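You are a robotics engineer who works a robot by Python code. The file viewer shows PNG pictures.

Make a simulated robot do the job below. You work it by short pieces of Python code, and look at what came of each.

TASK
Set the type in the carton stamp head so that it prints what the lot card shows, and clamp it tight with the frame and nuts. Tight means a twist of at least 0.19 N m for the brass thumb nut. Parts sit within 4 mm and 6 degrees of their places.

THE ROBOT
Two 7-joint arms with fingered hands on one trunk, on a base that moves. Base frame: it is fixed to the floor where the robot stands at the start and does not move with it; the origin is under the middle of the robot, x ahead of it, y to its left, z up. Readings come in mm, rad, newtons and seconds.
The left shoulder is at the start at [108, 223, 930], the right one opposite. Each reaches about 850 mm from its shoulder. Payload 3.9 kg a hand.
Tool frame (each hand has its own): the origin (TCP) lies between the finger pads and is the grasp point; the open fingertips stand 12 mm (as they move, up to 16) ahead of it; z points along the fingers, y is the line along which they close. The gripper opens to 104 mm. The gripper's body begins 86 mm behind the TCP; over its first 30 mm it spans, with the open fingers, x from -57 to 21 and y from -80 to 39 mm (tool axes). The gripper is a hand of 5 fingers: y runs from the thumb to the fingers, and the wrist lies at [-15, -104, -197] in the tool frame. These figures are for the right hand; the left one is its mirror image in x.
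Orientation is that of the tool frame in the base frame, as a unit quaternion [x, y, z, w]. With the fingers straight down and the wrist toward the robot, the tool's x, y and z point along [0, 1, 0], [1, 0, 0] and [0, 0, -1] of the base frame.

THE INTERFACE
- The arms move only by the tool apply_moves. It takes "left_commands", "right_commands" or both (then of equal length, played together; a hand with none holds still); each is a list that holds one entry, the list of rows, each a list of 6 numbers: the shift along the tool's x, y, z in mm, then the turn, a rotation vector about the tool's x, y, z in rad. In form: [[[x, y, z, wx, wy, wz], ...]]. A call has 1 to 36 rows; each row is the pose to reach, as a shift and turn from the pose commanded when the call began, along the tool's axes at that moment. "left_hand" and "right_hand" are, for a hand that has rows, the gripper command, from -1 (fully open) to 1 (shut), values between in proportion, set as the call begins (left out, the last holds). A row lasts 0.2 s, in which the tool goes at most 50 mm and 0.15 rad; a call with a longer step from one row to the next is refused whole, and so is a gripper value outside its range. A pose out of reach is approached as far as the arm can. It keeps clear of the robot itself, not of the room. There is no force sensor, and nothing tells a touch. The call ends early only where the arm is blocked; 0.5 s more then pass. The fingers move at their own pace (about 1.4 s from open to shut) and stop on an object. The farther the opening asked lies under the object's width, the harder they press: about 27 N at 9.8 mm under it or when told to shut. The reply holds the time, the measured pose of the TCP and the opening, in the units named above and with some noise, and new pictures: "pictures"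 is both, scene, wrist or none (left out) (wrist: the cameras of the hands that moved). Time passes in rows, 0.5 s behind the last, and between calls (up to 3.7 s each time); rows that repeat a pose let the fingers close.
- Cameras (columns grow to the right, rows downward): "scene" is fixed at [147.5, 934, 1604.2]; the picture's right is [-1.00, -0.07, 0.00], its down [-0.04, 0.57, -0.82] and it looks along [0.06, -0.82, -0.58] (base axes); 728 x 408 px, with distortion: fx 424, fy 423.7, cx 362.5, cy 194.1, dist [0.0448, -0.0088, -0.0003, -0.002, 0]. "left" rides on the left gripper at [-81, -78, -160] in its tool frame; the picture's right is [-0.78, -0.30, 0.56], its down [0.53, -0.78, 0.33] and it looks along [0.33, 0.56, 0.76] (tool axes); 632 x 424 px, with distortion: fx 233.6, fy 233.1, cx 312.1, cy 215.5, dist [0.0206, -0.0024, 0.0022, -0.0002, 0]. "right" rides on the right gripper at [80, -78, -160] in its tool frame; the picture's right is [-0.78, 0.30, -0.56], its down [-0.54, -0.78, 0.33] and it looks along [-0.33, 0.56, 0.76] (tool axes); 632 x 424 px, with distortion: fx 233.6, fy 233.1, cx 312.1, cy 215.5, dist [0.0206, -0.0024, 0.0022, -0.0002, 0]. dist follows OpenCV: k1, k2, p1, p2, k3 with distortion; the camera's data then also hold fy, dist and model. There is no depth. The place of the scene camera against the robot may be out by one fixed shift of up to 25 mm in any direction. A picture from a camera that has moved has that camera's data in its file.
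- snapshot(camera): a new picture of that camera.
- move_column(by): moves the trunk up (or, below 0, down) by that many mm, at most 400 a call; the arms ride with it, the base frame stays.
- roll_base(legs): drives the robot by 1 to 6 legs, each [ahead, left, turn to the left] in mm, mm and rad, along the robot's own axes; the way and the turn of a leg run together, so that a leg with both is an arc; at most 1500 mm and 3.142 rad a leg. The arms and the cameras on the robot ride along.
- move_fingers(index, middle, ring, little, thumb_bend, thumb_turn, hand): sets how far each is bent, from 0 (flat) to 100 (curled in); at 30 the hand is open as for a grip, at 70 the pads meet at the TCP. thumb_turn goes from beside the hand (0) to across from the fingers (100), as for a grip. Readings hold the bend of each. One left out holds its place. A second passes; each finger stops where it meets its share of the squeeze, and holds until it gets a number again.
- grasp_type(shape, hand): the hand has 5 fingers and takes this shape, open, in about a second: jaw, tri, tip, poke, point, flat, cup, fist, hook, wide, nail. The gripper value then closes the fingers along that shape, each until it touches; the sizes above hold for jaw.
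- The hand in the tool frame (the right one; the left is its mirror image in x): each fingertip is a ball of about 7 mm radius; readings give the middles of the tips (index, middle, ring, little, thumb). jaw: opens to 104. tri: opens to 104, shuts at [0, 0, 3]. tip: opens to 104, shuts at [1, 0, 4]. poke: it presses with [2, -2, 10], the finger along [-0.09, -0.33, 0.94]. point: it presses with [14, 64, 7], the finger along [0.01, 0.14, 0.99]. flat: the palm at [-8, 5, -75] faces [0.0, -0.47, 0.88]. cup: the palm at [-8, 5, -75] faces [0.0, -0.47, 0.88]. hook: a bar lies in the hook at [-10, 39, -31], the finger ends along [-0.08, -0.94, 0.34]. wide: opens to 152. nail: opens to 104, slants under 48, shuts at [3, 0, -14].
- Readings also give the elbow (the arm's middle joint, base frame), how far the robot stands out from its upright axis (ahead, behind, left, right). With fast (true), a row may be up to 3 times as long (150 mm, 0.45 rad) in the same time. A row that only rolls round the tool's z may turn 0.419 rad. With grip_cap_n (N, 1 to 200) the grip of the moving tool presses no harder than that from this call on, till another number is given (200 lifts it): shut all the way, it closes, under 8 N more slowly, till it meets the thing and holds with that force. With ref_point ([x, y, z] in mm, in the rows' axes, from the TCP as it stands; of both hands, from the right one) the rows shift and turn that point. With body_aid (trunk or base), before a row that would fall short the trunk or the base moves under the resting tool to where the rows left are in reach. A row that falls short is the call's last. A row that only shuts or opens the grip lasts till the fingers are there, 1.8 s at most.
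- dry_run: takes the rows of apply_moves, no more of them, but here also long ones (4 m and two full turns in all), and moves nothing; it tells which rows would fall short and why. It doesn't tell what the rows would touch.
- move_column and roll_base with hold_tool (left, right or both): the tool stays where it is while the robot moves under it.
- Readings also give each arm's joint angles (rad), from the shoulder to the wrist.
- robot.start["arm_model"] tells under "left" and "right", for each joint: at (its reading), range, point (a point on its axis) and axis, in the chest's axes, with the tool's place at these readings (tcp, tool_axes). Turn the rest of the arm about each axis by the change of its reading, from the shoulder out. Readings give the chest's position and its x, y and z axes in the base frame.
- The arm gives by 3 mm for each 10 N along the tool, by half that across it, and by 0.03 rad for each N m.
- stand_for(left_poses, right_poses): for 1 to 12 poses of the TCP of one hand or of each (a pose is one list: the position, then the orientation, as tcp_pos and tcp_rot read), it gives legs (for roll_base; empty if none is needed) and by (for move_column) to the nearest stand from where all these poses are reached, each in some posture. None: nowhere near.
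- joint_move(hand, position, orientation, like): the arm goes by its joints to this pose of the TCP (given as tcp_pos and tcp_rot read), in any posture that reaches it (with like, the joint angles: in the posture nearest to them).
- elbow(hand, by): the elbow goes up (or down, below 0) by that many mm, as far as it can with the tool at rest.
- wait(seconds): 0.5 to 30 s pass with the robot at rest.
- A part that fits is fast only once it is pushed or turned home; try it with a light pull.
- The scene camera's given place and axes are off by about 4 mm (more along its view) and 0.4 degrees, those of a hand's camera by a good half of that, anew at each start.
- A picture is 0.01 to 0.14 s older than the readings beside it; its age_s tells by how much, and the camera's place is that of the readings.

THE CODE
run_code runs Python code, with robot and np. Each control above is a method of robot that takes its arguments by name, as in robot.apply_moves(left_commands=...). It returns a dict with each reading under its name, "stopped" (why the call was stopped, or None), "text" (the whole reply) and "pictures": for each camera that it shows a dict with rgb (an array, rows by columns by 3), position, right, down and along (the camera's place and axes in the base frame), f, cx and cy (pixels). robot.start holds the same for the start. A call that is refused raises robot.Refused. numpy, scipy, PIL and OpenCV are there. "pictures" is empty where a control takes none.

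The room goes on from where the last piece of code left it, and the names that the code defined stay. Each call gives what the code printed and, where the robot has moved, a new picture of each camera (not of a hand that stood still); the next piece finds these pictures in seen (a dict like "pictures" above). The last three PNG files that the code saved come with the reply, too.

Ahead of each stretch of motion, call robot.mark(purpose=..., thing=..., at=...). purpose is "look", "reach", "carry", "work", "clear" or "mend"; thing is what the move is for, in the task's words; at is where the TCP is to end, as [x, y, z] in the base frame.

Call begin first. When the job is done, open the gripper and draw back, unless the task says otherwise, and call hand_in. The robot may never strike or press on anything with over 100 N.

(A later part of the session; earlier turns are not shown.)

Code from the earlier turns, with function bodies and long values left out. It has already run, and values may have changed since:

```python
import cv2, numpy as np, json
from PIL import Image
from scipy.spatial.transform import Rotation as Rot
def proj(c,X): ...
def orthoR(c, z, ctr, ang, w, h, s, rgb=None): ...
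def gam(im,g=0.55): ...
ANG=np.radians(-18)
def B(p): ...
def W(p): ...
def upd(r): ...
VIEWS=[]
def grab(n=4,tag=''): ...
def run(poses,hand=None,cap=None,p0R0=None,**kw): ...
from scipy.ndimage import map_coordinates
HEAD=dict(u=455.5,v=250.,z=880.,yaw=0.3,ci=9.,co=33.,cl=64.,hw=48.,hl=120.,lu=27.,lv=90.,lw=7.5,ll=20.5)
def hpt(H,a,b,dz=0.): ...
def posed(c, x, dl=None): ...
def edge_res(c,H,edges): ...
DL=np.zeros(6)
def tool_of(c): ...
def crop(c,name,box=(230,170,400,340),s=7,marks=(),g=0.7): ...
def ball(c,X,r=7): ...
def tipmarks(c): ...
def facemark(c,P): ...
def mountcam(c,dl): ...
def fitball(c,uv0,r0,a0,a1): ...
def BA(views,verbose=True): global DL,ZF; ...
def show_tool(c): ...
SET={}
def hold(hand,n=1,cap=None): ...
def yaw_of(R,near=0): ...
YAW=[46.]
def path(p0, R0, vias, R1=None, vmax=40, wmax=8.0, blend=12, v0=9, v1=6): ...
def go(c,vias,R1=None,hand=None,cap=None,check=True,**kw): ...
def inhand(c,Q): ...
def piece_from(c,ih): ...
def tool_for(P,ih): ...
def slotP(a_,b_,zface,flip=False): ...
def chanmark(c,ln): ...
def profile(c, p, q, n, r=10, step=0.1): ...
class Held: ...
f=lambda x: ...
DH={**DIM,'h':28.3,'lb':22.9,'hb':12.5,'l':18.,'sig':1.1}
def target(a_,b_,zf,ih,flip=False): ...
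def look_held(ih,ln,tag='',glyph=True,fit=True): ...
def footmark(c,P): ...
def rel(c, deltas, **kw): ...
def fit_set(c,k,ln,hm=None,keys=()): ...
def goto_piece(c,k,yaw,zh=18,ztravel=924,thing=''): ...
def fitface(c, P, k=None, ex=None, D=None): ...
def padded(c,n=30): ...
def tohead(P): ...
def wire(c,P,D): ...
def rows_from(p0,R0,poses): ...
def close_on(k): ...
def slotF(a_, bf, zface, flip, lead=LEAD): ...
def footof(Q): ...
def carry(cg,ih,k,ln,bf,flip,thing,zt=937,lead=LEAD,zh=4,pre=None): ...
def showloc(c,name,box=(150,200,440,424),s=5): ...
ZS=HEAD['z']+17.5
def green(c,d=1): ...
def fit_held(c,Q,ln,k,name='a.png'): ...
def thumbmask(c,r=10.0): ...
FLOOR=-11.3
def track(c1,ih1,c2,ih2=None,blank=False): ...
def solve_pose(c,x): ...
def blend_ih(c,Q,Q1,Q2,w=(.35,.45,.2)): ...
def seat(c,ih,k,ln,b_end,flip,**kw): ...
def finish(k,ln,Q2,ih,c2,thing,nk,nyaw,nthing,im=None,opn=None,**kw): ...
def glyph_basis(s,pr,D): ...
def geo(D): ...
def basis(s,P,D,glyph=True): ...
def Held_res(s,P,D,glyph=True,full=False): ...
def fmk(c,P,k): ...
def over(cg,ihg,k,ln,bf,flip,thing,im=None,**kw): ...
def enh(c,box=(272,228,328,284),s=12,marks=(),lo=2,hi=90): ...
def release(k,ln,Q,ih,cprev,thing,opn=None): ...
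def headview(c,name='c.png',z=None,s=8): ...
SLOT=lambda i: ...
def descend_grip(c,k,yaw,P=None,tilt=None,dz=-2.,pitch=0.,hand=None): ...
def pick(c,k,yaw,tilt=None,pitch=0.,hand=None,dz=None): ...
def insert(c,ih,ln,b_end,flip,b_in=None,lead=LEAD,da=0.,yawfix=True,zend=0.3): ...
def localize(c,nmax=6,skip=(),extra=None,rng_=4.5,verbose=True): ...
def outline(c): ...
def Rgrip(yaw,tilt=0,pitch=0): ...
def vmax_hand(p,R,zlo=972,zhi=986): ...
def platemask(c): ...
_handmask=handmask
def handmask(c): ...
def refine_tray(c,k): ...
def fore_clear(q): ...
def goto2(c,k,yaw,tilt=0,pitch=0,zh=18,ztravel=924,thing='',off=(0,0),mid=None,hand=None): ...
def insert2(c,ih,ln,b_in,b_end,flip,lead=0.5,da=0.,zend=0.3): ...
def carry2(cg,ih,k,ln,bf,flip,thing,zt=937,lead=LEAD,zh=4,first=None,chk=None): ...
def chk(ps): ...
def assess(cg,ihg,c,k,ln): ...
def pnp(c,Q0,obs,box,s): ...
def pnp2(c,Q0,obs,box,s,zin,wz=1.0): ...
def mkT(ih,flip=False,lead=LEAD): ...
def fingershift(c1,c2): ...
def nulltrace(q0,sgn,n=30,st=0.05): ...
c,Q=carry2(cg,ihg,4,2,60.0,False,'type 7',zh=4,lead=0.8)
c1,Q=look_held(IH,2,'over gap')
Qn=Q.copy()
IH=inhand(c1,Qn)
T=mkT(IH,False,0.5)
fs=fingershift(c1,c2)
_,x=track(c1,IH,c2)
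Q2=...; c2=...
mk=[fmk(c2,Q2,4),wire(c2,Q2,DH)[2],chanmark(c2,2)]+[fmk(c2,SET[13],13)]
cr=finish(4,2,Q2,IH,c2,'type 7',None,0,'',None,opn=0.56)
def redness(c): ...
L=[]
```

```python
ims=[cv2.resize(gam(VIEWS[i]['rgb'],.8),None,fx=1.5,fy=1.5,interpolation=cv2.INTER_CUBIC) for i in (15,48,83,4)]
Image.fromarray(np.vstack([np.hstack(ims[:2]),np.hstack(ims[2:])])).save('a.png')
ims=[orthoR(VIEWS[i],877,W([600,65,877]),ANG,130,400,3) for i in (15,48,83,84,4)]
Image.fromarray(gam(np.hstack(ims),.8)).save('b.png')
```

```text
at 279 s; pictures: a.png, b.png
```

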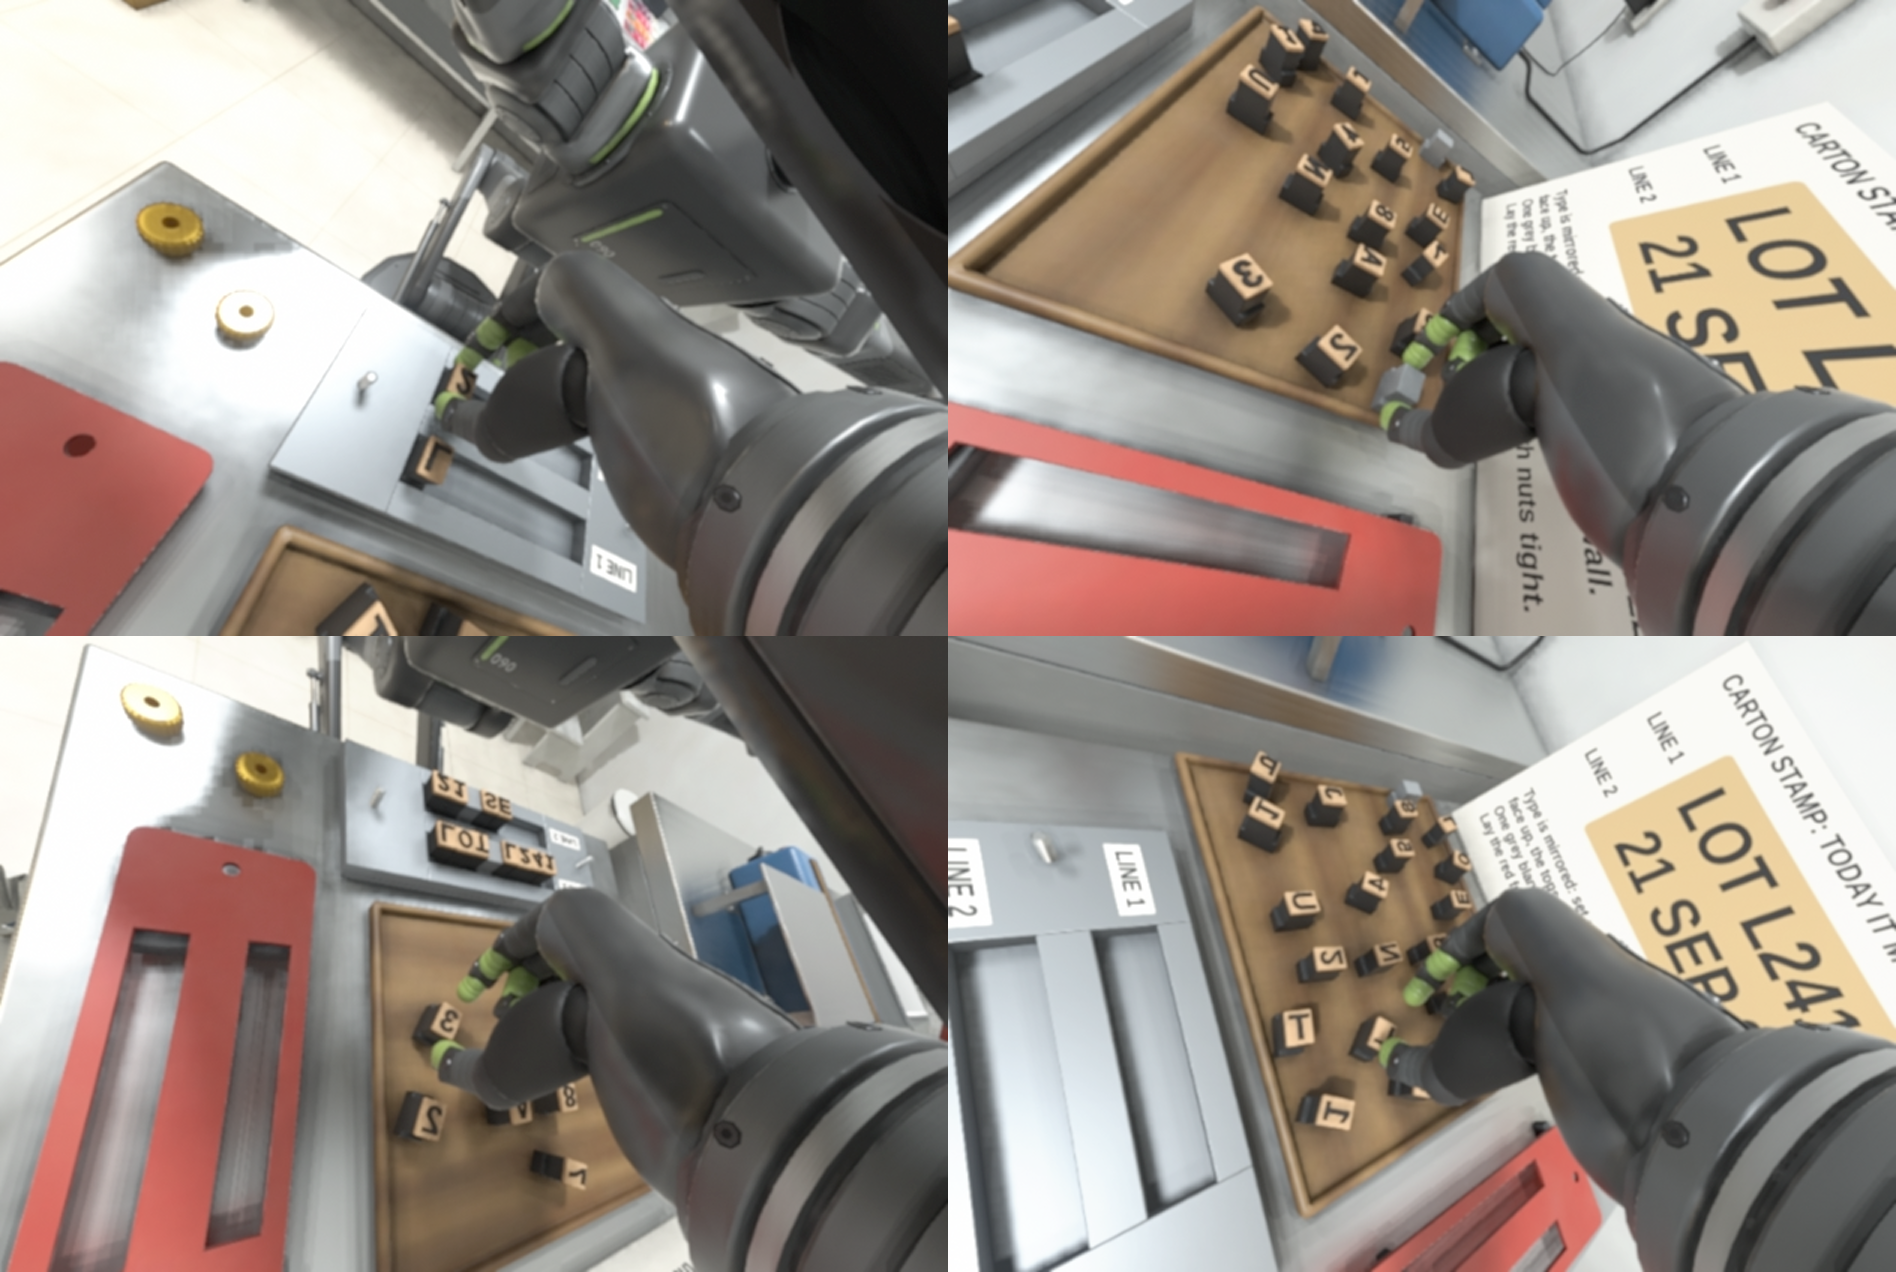

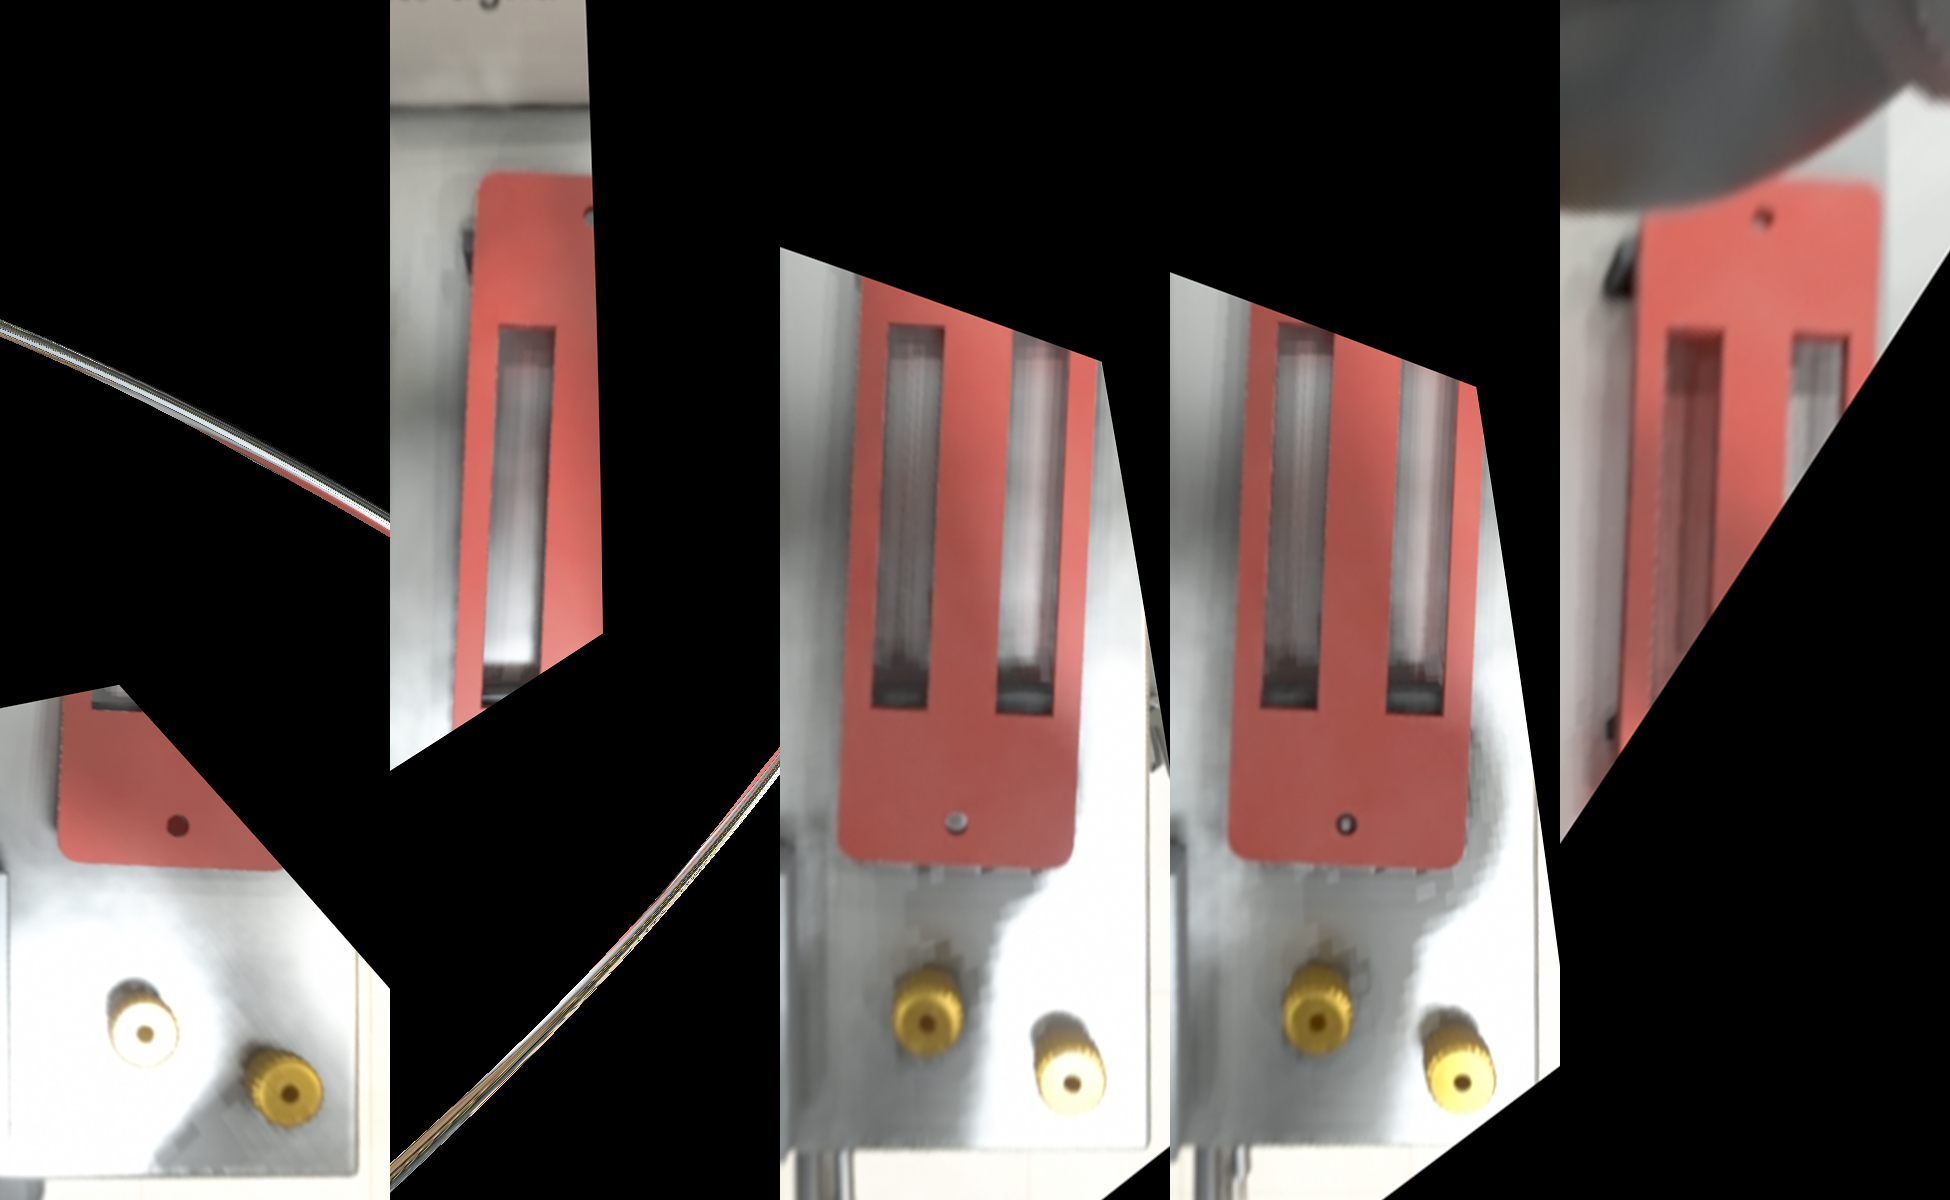

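```python
from scipy.optimize import least_squares
def redmap(c):
    a_=(c['rgb'].astype(float)/255)**2.2; return a_
def fr_R(F):
    # F: u,v,z(top),yaw,roll(about long axis),pitch ; local x = long axis, y across, z up
    return W(F[:3]),Rot.from_euler('z',ANG+np.radians(F[3])).as_matrix()@Rot.from_euler('xy',np.radians(F[4:6])).as_matrix()
FD=dict(L=232.,Wd=80.,wl=128.,ww=19.,wc=21.,hx=102.,hr=3.7,t=5.)
def fr_edges(D):
    # local points on the outline with outward normal (pointing out of the material)
    E=[]
    for s in (1,-1):
        for x in np.arange(-104,105,8.): E.append(('side',(x,s*D['Wd']/2),(0,s)))
        for y in np.arange(-30,31,6.): E.append(('end',(s*D['L']/2,y),(s,0)))
        for s2 in (1,-1):
            for x in np.arange(-56,57,8.): E.append(('win',(x,s*D['wc']+s2*D['ww']/2),(0,-s2)))
            for y in (-5,0,5): E.append(('wend',(s2*D['wl']/2,s*D['wc']+y),(-s2,0)))
    return E
def fr_measure(c,F,D,rng=3.,mask=None):
    o,R=fr_R(F); lin=redmap(c); ch=lin[...,0]-0.5*(lin[...,1]+lin[...,2]); lum=lin.mean(-1); out=[]
    for i,(nm,p,n) in enumerate(fr_edges(D)):
        X=o+R@np.r_[p,0]; N=R@np.r_[n,0]; facing=(c['position']-X)@N>0
        if facing: X=X-R[:,2]*D['t']
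        if (X-c['position'])@c['along']<40: continue
        uv=proj(c,X); tn=proj(c,X+np.cross(R[:,2],N))-uv; nn=np.array([tn[1],-tn[0]]); nn/=np.linalg.norm(nn)
        if nn@(proj(c,X+N)-uv)<0: nn=-nn
        if not(8<uv[0]<624 and 8<uv[1]<416): continue
        s=np.arange(-rng-3,rng+3.01,.25); P=uv+s[:,None]*nn
        if mask is not None and mask[np.clip(P[:,1].round().astype(int),0,423),np.clip(P[:,0].round().astype(int),0,631)].any(): continue
        smp=lambda g:map_coordinates(g,[P[:,1],P[:,0]],order=1)
        rgb=np.stack([smp(c['rgb'][...,k].astype(float)) for k in range(3)],1); y=rgb[:,0]-0.5*(rgb[:,1]+rgb[:,2])
        a0,a1=y[:6].mean(),y[-6:].mean()
        if a0<45 or a1>0.3*a0: continue
        # edge where the green channel or the chroma is half way
        f=(y-a1)/(a0-a1); k=np.where((f[:-1]>=.5)&(f[1:]<.5))[0]
        if len(k)!=1: continue
        k=k[0]; s0=s[k]+.25*(f[k]-.5)/(f[k]-f[k+1])
        if abs(s0)>rng: continue
        out.append((i,facing,uv+s0*nn,nn))
    return out
def fr_res(c,F,D,M):
    o,R=fr_R(F); E=fr_edges(D)
    if not M: return np.zeros(0)
    X=np.array([np.r_[E[i][1],-D['t'] if f else 0] for i,f,_,_ in M])@R.T+o
    return ((proj(c,X)-np.array([m[2] for m in M]))*np.array([m[3] for m in M])).sum(1)
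F0=np.array([626,67.5,877,-2.3,0,0.]); D=dict(FD); vs=[4,5,14,15,47,48,62,63,65,66,83,84]
keys=['L','Wd','wl','ww','t']; bias=0.
for rep,rg in enumerate((4,3,2)):
    Ms=[fr_measure(VIEWS[i],F0,D,rg,_handmask(VIEWS[i])) for i in vs]
    def f(x):
        D2=dict(D); D2.update(zip(keys,x[4:9])); F=np.r_[x[:4],0,0]
        return np.concatenate([fr_res(VIEWS[i],F,D2,M)+x[9] for i,M in zip(vs,Ms)])
    s=least_squares(f,np.r_[F0[:4],[D[k] for k in keys],bias],loss='soft_l1',f_scale=.4); x=s.x; F0=np.r_[x[:4],0,0]; D.update(zip(keys,x[4:9])); bias=x[9]
    print(F0.round(2),{k:round(float(v),2) for k,v in D.items()},'bias',round(bias,2),'rms',np.sqrt(np.mean(s.fun**2)).round(2),[len(M) for M in Ms])
print([round(float(np.sqrt(np.mean((fr_res(VIEWS[i],F0,D,M)+bias)**2))),2) for i,M in zip(vs,Ms)])
```

```text
[626.62  66.36 875.82  -2.59   0.     0.  ] {'L': 231.44, 'Wd': 79.59, 'wl': 128.79, 'ww': 19.52, 'wc': 21.0, 'hx': 102.0, 'hr': 3.7, 't': 0.44} bias 0.25 rms 0.35 [38, 7, 19, 20, 79, 57, 8, 8, 36, 6, 111, 101]
[626.63  66.34 875.82  -2.61   0.     0.  ] {'L': 231.4, 'Wd': 79.45, 'wl': 128.84, 'ww': 19.57, 'wc': 21.0, 'hx': 102.0, 'hr': 3.7, 't': 0.05} bias 0.33 rms 0.38 [39, 21, 19, 20, 80, 59, 7, 7, 34, 23, 122, 112]
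[626.62  66.34 875.82  -2.61   0.     0.  ] {'L': 231.38, 'Wd': 79.45, 'wl': 128.84, 'ww': 19.57, 'wc': 21.0, 'hx': 102.0, 'hr': 3.7, 't': 0.06} bias 0.33 rms 0.37 [41, 21, 19, 20, 80, 59, 7, 7, 34, 23, 122, 112]
[0.28, 0.52, 0.37, 0.3, 0.48, 0.3, 0.41, 0.26, 0.46, 0.4, 0.33, 0.32]
at 279 s; pictures: none, as the robot has not moved
```

```python
def patch(c,X,r=14,s=10,marks=(),g=.8):
    uv=proj(c,X); x0,y0=int(round(uv[0]))-r,int(round(uv[1]))-r
    if x0<0 or y0<0 or x0+2*r>632 or y0+2*r>424 or (X-c['position'])@c['along']<30: return None
    return crop(c,None,box=(x0,y0,x0+2*r,y0+2*r),s=s,marks=marks,g=g),(x0,y0)
def circ(c,X,r,R=np.eye(3)):
    t=np.linspace(0,2*np.pi,40); return proj(c,X+np.stack([r*np.cos(t),r*np.sin(t),0*t],1)@R.T)
def sheet(X,idx,name,r=14,s=10,mk=None,cols=6):
    ims=[]
    for i in idx:
        c=VIEWS[i]; p=patch(c,X,r,s,mk(c) if mk else ())
        if p is None: continue
        im=p[0].copy(); cv2.putText(im,str(i),(2,16),0,.6,(0,160,0),2); ims.append(im)
    while len(ims)%cols: ims.append(ims[0]*0)
    Image.fromarray(np.vstack([np.hstack(ims[j:j+cols]) for j in range(0,len(ims),cols)])).save(name)
def visible(X):
    out=[]
    for i,c in enumerate(VIEWS):
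        if 'tp' not in c or (X-c['position'])@c['along']<50 or len(c.get('edges',[]))<6: continue
        uv=proj(c,X)
        if 20<uv[0]<612 and 20<uv[1]<404 and not handmask(c)[int(uv[1]),int(uv[0])]: out.append((round(np.linalg.norm(X-c['position'])),i,B(c['position']).round().tolist()))
    return out
SR=hpt(HEAD,0,-102,10); SL=hpt(HEAD,0,102,10)
vr=visible(SR); vl=visible(SL)
def spread(v,n):
    sel=[sorted(v)[0]]
    while len(sel)<min(n,len(v)): sel.append(max(v,key=lambda a:min(np.linalg.norm(np.array(a[2])-s[2]) for s in sel)))
    return sel
vr=spread(vr,12); vl=spread(vl,12); print(vr); print(vl)
mkS=lambda b:(lambda c:[circ(c,hpt(HEAD,0,b,0),3),circ(c,hpt(HEAD,0,b,18),3)])
sheet(SR,[v[1] for v in vr],'a.png',16,9,mkS(-102)); sheet(SL,[v[1] for v in vl],'b.png',16,9,mkS(102))
```

```text
[(164, 36, [450.0, 173.0, 1049.0]), (415, 0, [407.0, 42.0, 1286.0]), (310, 86, [415.0, 389.0, 1073.0]), (260, 83, [628.0, 80.0, 1075.0]), (232, 18, [523.0, 300.0, 1049.0]), (210, 62, [570.0, 179.0, 1063.0]), (234, 39, [402.0, 305.0, 1049.0]), (183, 15, [521.0, 120.0, 1058.0]), (197, 114, [514.0, 218.0, 1063.0]), (193, 44, [518.0, 166.0, 1071.0]), (278, 68, [397.0, 352.0, 1063.0]), (218, 74, [560.0, 209.0, 1071.0])]
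[(171, 51, [387.0, 319.0, 1039.0]), (369, 83, [628.0, 80.0, 1075.0]), (403, 1, [410.0, 326.0, 1287.0]), (237, 77, [532.0, 486.0, 1068.0]), (253, 35, [452.0, 172.0, 1068.0]), (292, 3, [443.0, 283.0, 1171.0]), (292, 15, [521.0, 120.0, 1058.0]), (195, 86, [415.0, 389.0, 1073.0]), (195, 128, [358.0, 382.0, 1051.0]), (235, 4, [478.0, 220.0, 1083.0]), (205, 7, [401.0, 275.0, 1069.0]), (222, 96, [345.0, 309.0, 1073.0])]
at 279 s; pictures: a.png, b.png
```

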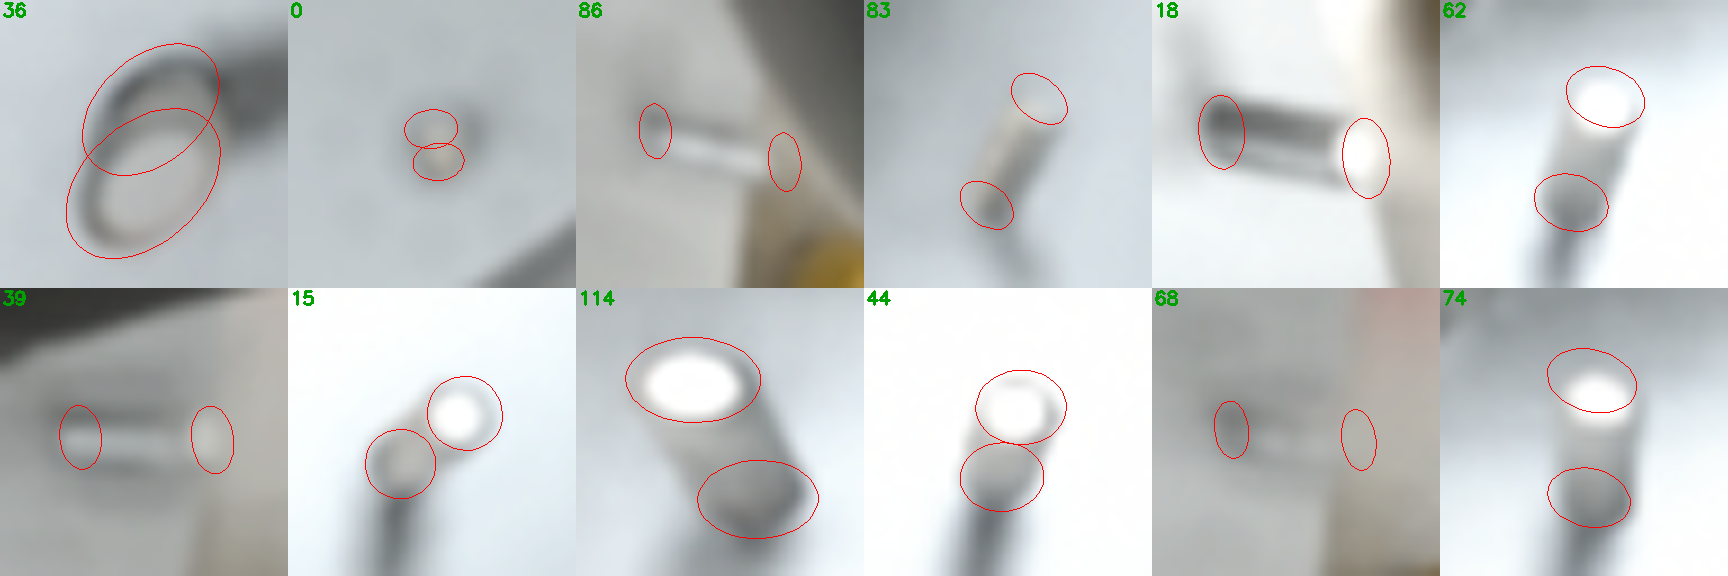

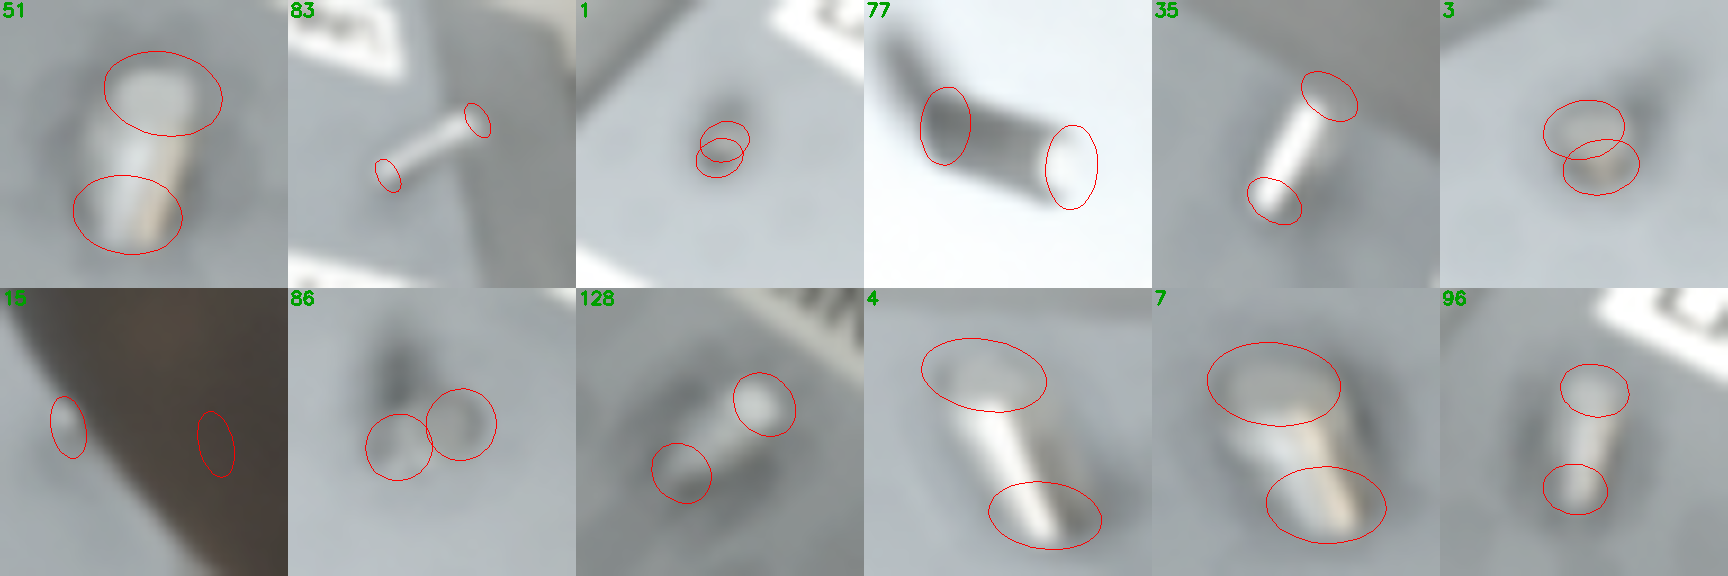

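```python
N1=W([459,81,872.]); N2=W([439,33,872.])
def vis2(X):
    out=[]
    for i,c in enumerate(VIEWS):
        if 'tp' not in c or (X-c['position'])@c['along']<50: continue
        uv=proj(c,X)
        if 28<uv[0]<604 and 28<uv[1]<396 and not _handmask(c)[int(uv[1])-12:int(uv[1])+12,int(uv[0])-12:int(uv[0])+12].any() and c['rgb'].mean()>50: out.append((round(np.linalg.norm(X-c['position'])),i,B(c['position']).round().tolist()))
    return out
v1=spread(vis2(N1),12); v2=spread(vis2(N2),12); print(v1); print(v2)
mkN=lambda X:(lambda c:[circ(c,X,12),circ(c,X,2.8),circ(c,np.r_[X[:2],861],12)])
sheet(N1-[0,0,4],[v[1] for v in v1],'a.png',26,6,mkN(N1)); sheet(N2-[0,0,4],[v[1] for v in v2],'b.png',26,6,mkN(N2))
o,R=fr_R(F0); H1=o+R@[-102,0,0]; H2=o+R@[102,0,0]
sheet(H1,[14,15,83,84,62,63,44,74],'c.png',14,11,lambda c:[circ(c,H1,3.6),circ(c,H1-[0,0,5],3.6)],cols=4)
```

```text
[(200, 15, [521.0, 120.0, 1058.0]), (419, 0, [407.0, 42.0, 1286.0]), (337, 68, [397.0, 352.0, 1063.0]), (302, 17, [522.0, 301.0, 1068.0]), (264, 83, [628.0, 80.0, 1075.0]), (257, 74, [560.0, 209.0, 1071.0]), (269, 10, [401.0, 272.0, 1052.0]), (224, 44, [518.0, 166.0, 1071.0]), (230, 63, [573.0, 175.0, 1049.0]), (300, 51, [387.0, 319.0, 1039.0]), (304, 38, [400.0, 310.0, 1064.0]), (247, 84, [624.0, 81.0, 1055.0])]
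[(221, 15, [521.0, 120.0, 1058.0]), (508, 1, [410.0, 326.0, 1287.0]), (416, 0, [407.0, 42.0, 1286.0]), (336, 51, [387.0, 319.0, 1039.0]), (281, 83, [628.0, 80.0, 1075.0]), (274, 62, [570.0, 179.0, 1063.0]), (315, 7, [401.0, 275.0, 1069.0]), (252, 44, [518.0, 166.0, 1071.0]), (374, 68, [397.0, 352.0, 1063.0]), (339, 38, [400.0, 310.0, 1064.0]), (314, 28, [403.0, 290.0, 1048.0]), (302, 10, [401.0, 272.0, 1052.0])]
at 279 s; pictures: a.png, b.png, c.png
```

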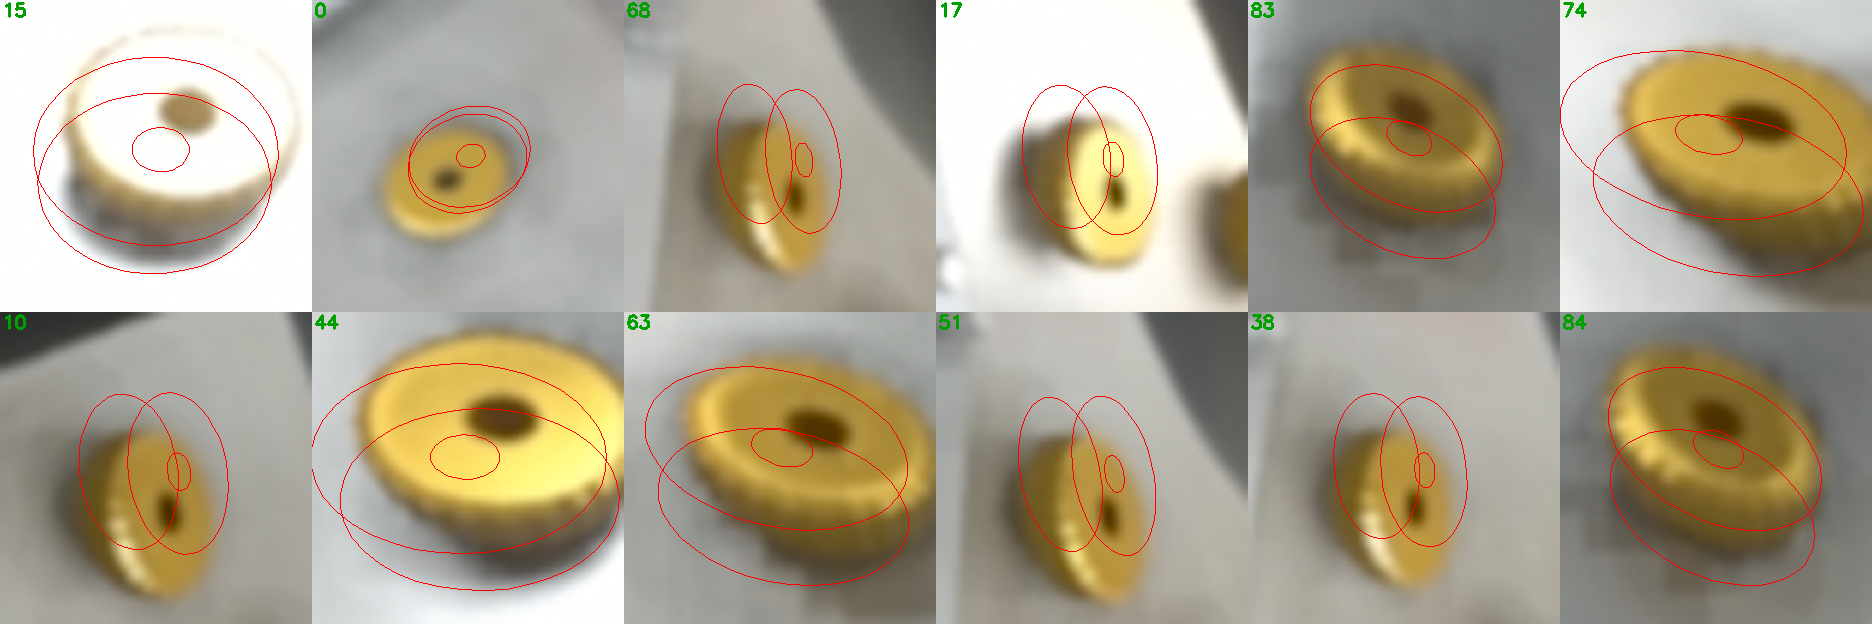

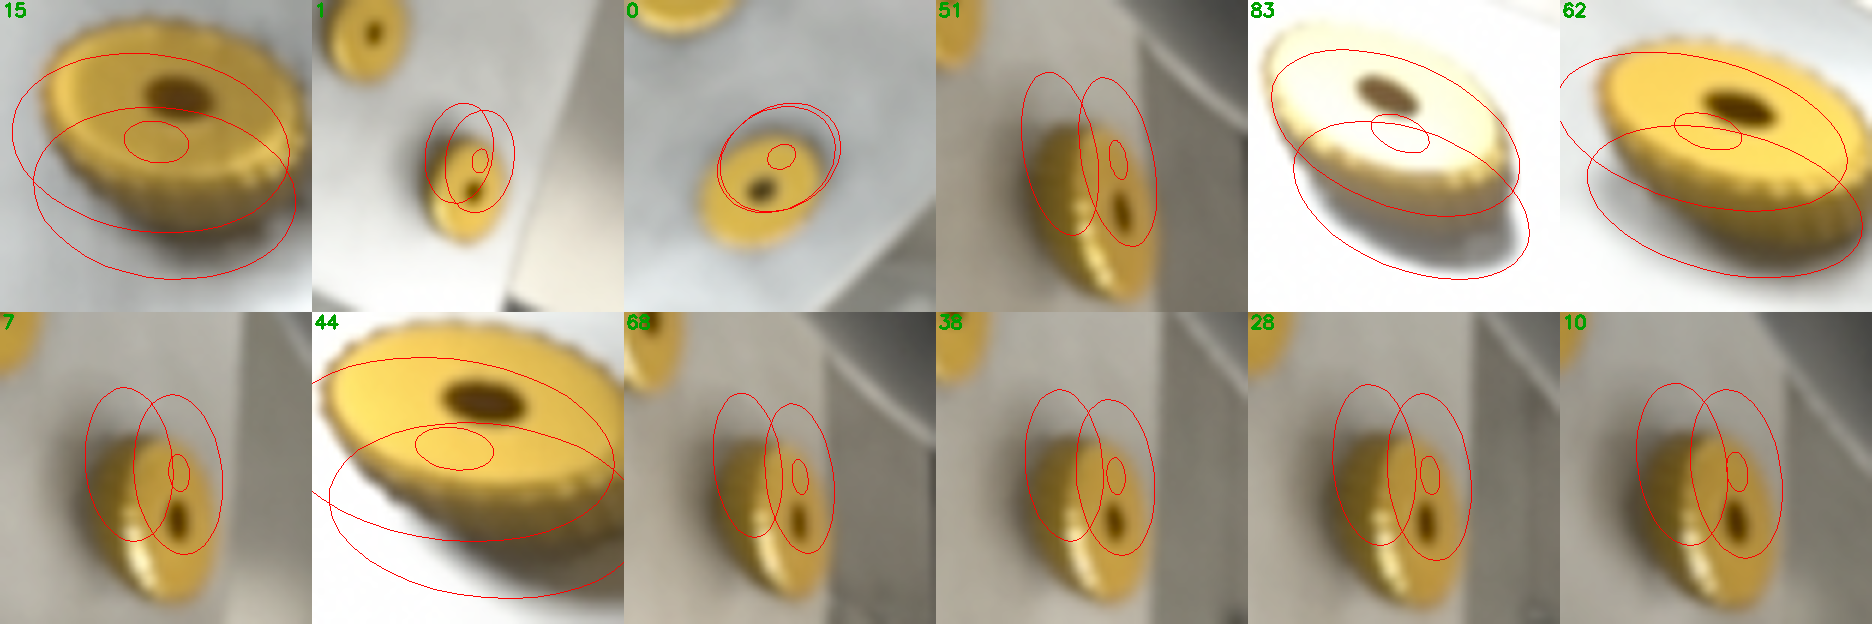

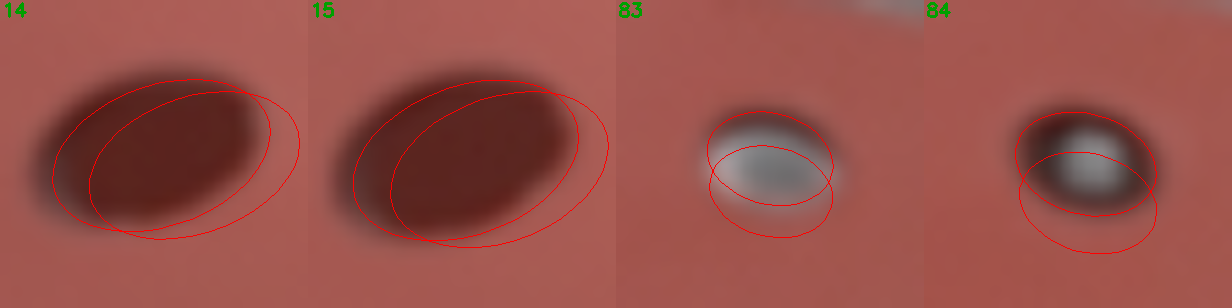

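```python
def bore(c,X,r=5.5):
    uv=proj(c,X); m=np.zeros((424,632),np.uint8); cv2.fillConvexPoly(m,circ(c,X,r).round().astype(np.int32),1); m=m>0
    g=c['rgb'][...,:2].astype(float).mean(-1); hi=np.percentile(g[m],75); lo=g[m].min(); w=np.clip((hi-g)/(hi-lo)-0.25,0,1)*m
    Y,Xx=np.mgrid[:424,:632]; return np.array([(w*Xx).sum(),(w*Y).sum()])/w.sum()
def tri_fit(X0,idx,it=3):
    X=X0.copy()
    for k in range(it):
        ob=[bore(VIEWS[i],X) for i in idx]
        s=least_squares(lambda x:np.concatenate([proj(VIEWS[i],x)-o for i,o in zip(idx,ob)]),X,loss='soft_l1',f_scale=.5); X=s.x
    print(B(X).round(2),np.sqrt(np.mean(s.fun**2)).round(2)); return X
N1=tri_fit(W([453,82.5,873.]),[v[1] for v in v1 if v[1]>3]); N2=tri_fit(W([432.5,34,873.]),[v[1] for v in v2 if v[1]>3])
mkN=lambda X:(lambda c:[circ(c,X,11.5),circ(c,X,2.8),circ(c,np.r_[X[:2],861],11.5)])
sheet(N1-[0,0,4],[15,68,17,83,74,44],'a.png',30,10,mkN(N1),cols=3); sheet(N2-[0,0,4],[15,83,62,44,51,7],'b.png',30,10,None,cols=3)
```

```text
[452.76  80.54 870.19] 0.58
[432.11  30.35 870.27] 0.51
at 279 s; pictures: a.png, b.png
```

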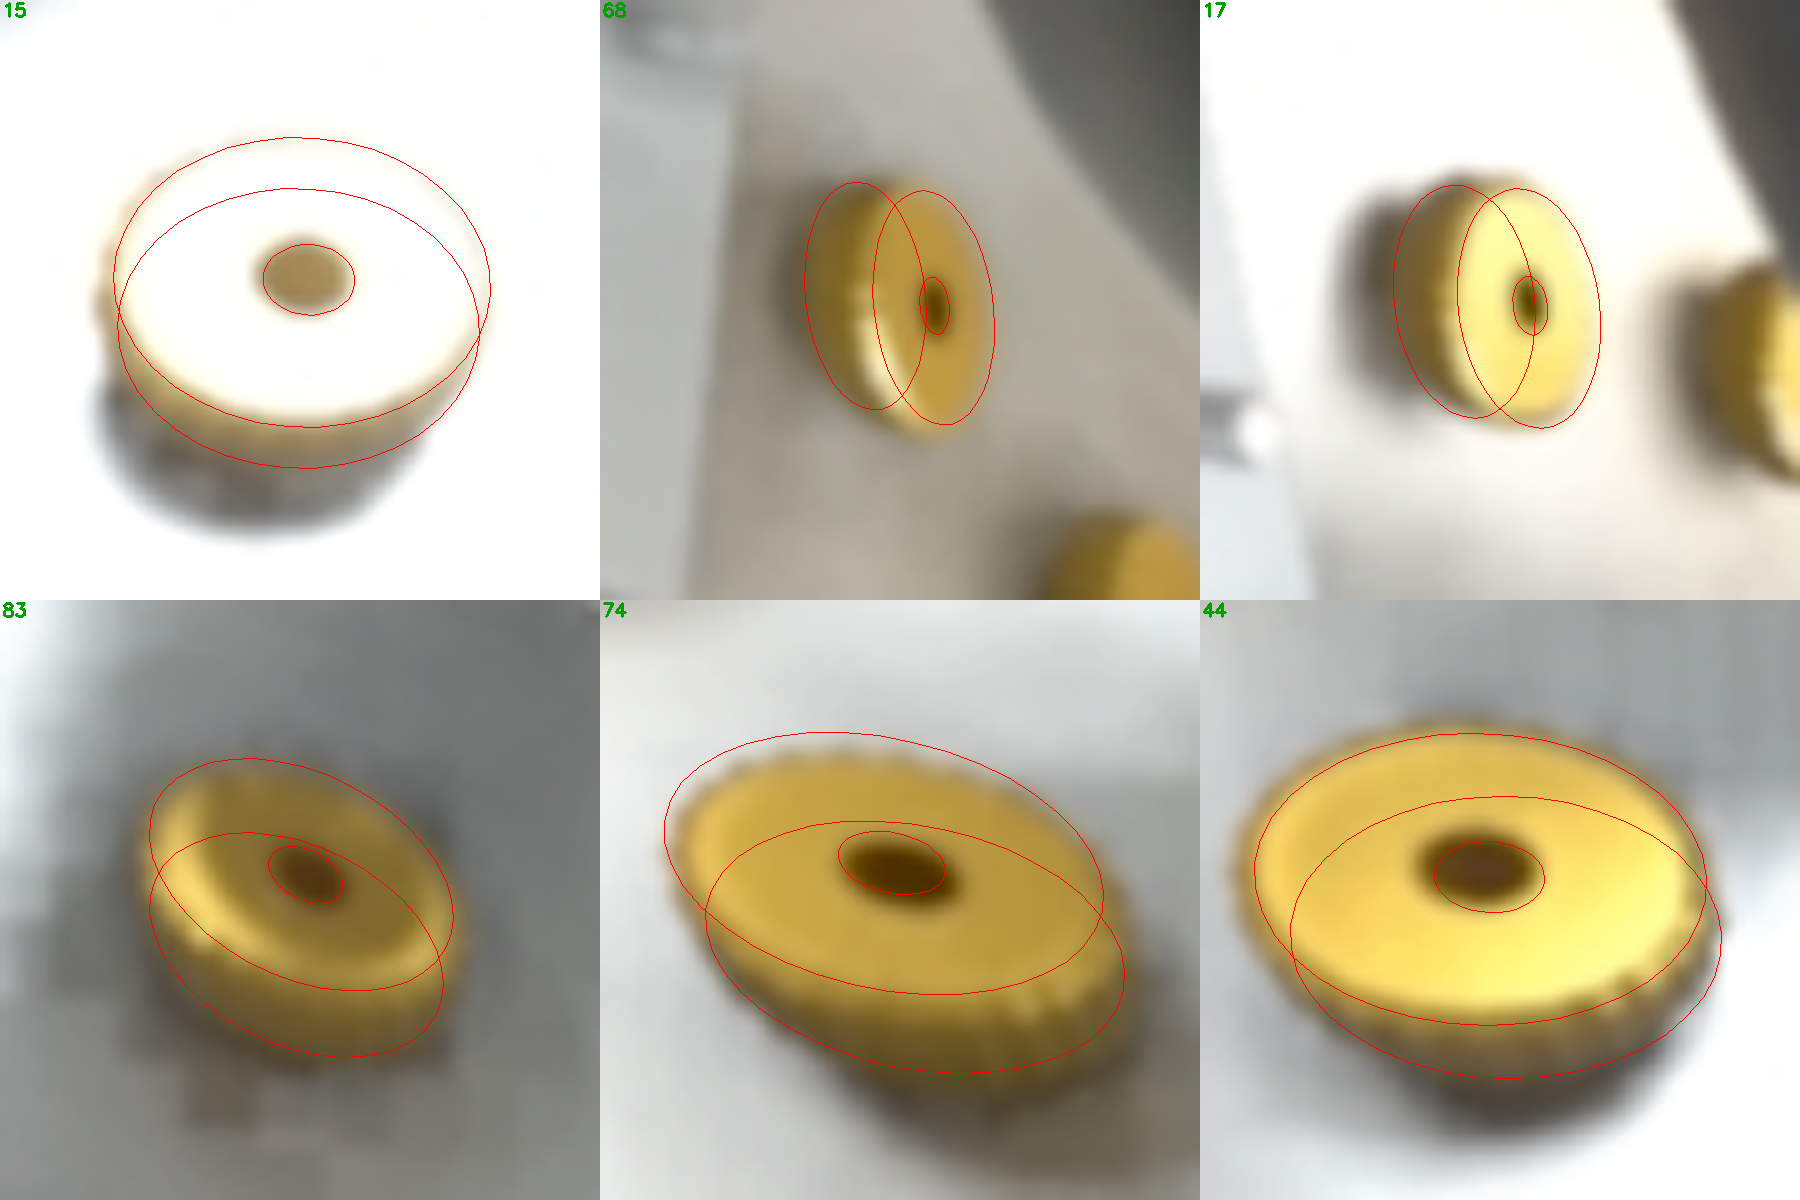

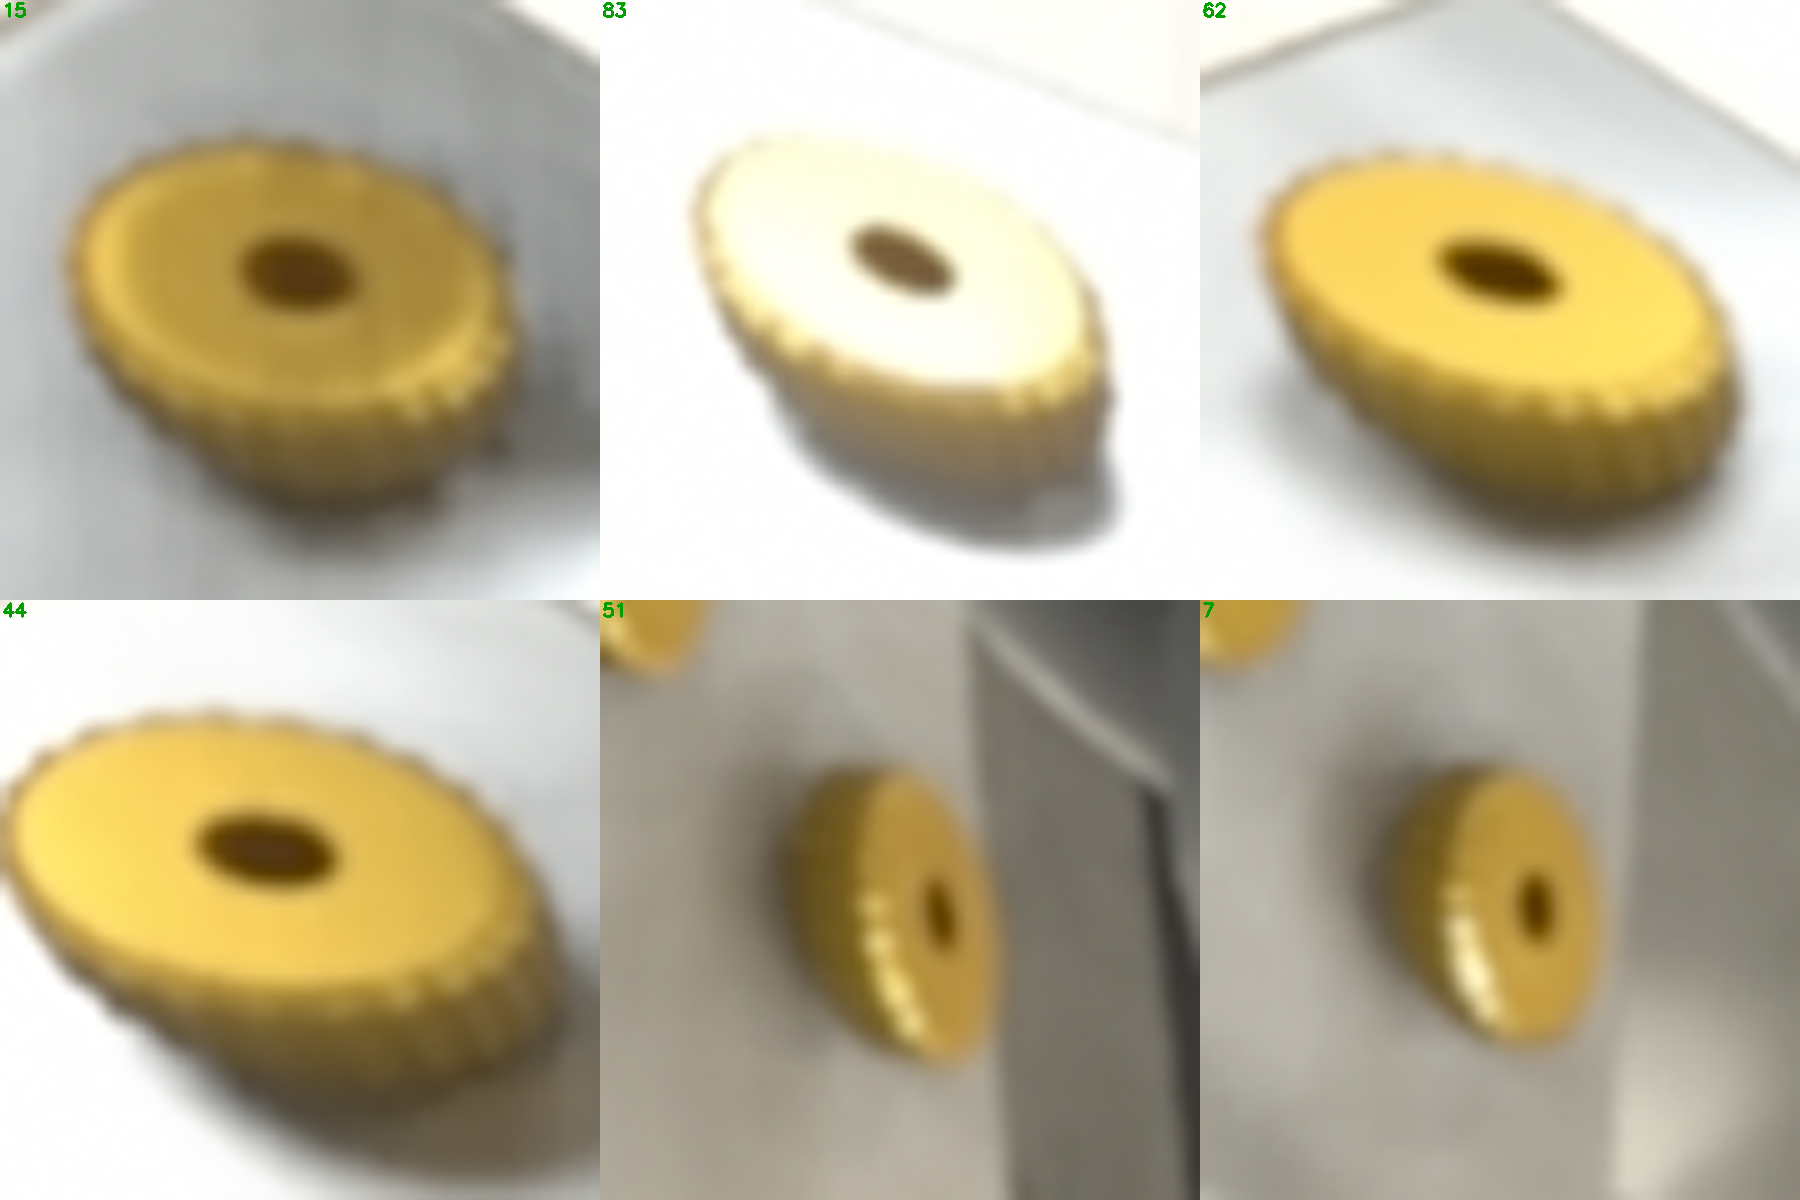

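```python
FD.update(L=232.,Wd=80.,wl=128.4,ww=19.2,t=0.); FR=F0.copy()
s0=B(cr['tp']); yF=90+FR[3]
robot.mark(purpose='reach',thing='red frame',at=list(map(float,W([FR[0],FR[1],878]))))
go(cr,[(s0[0],s0[1],924,0),(FR[0],FR[1],924,yF),(FR[0],FR[1],903,yF)],blend=[(10,25),(30,8)])
r=upd(robot.grasp_type(shape='tri',hand='right')); print(r['stopped'],r['right_fingertips'],r['right_finger_gap'],r['right_bend'])
c=grab(4,'hover frame'); c.update(posed(c,np.zeros(6),DL)); c['tp'],c['tR']=tool_of(c)
def frmarks(c,F,D=FD):
    o,R=fr_R(F); M=[proj(c,np.array([[sx*D['L']/2,sy*D['Wd']/2,0] for sx,sy in((1,1),(1,-1),(-1,-1),(-1,1))])@R.T+o)]
    def rect(x,y0,y1): 
        t=np.linspace(-x,x,9); return proj(c,np.array([[a_,y0,0] for a_ in t]+[[a_,y1,0] for a_ in t[::-1]])@R.T+o)
    M=[rect(D['L']/2,-D['Wd']/2,D['Wd']/2)]+[rect(D['wl']/2,s*21-D['ww']/2,s*21+D['ww']/2) for s in (1,-1)]+[circ(c,o+R@[s*102,0,0],3.9,R) for s in (1,-1)]
    return M
crop(c,'a.png',box=(0,100,480,424),s=3.5,marks=frmarks(c,FR)); None
```

```text
t 282.8 B [627.1  64.6 900.6] err [ 0.5 -1.8 -2.4] rot err deg [ 0.58 -0.04 -0.26] gap 23.8 tips [0.5, 19.3, 4.1] [-0.3, -20.7, 2.9] q [2.217, 0.979, -1.494, 1.073, 2.197, -1.698, -1.14] stopped None
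17 rows
None [[7.9, 58.3, 3.0], [-8.7, 55.1, 4.0], [-24.9, -7.1, -56.1], [-35.5, -7.7, -62.0], [-0.4, -58.9, 1.6]] 95.9 [30.0, 33.0, 95.0, 96.0, 34.0, 97.0]
at 286 s; pictures: scene, right, a.png
```

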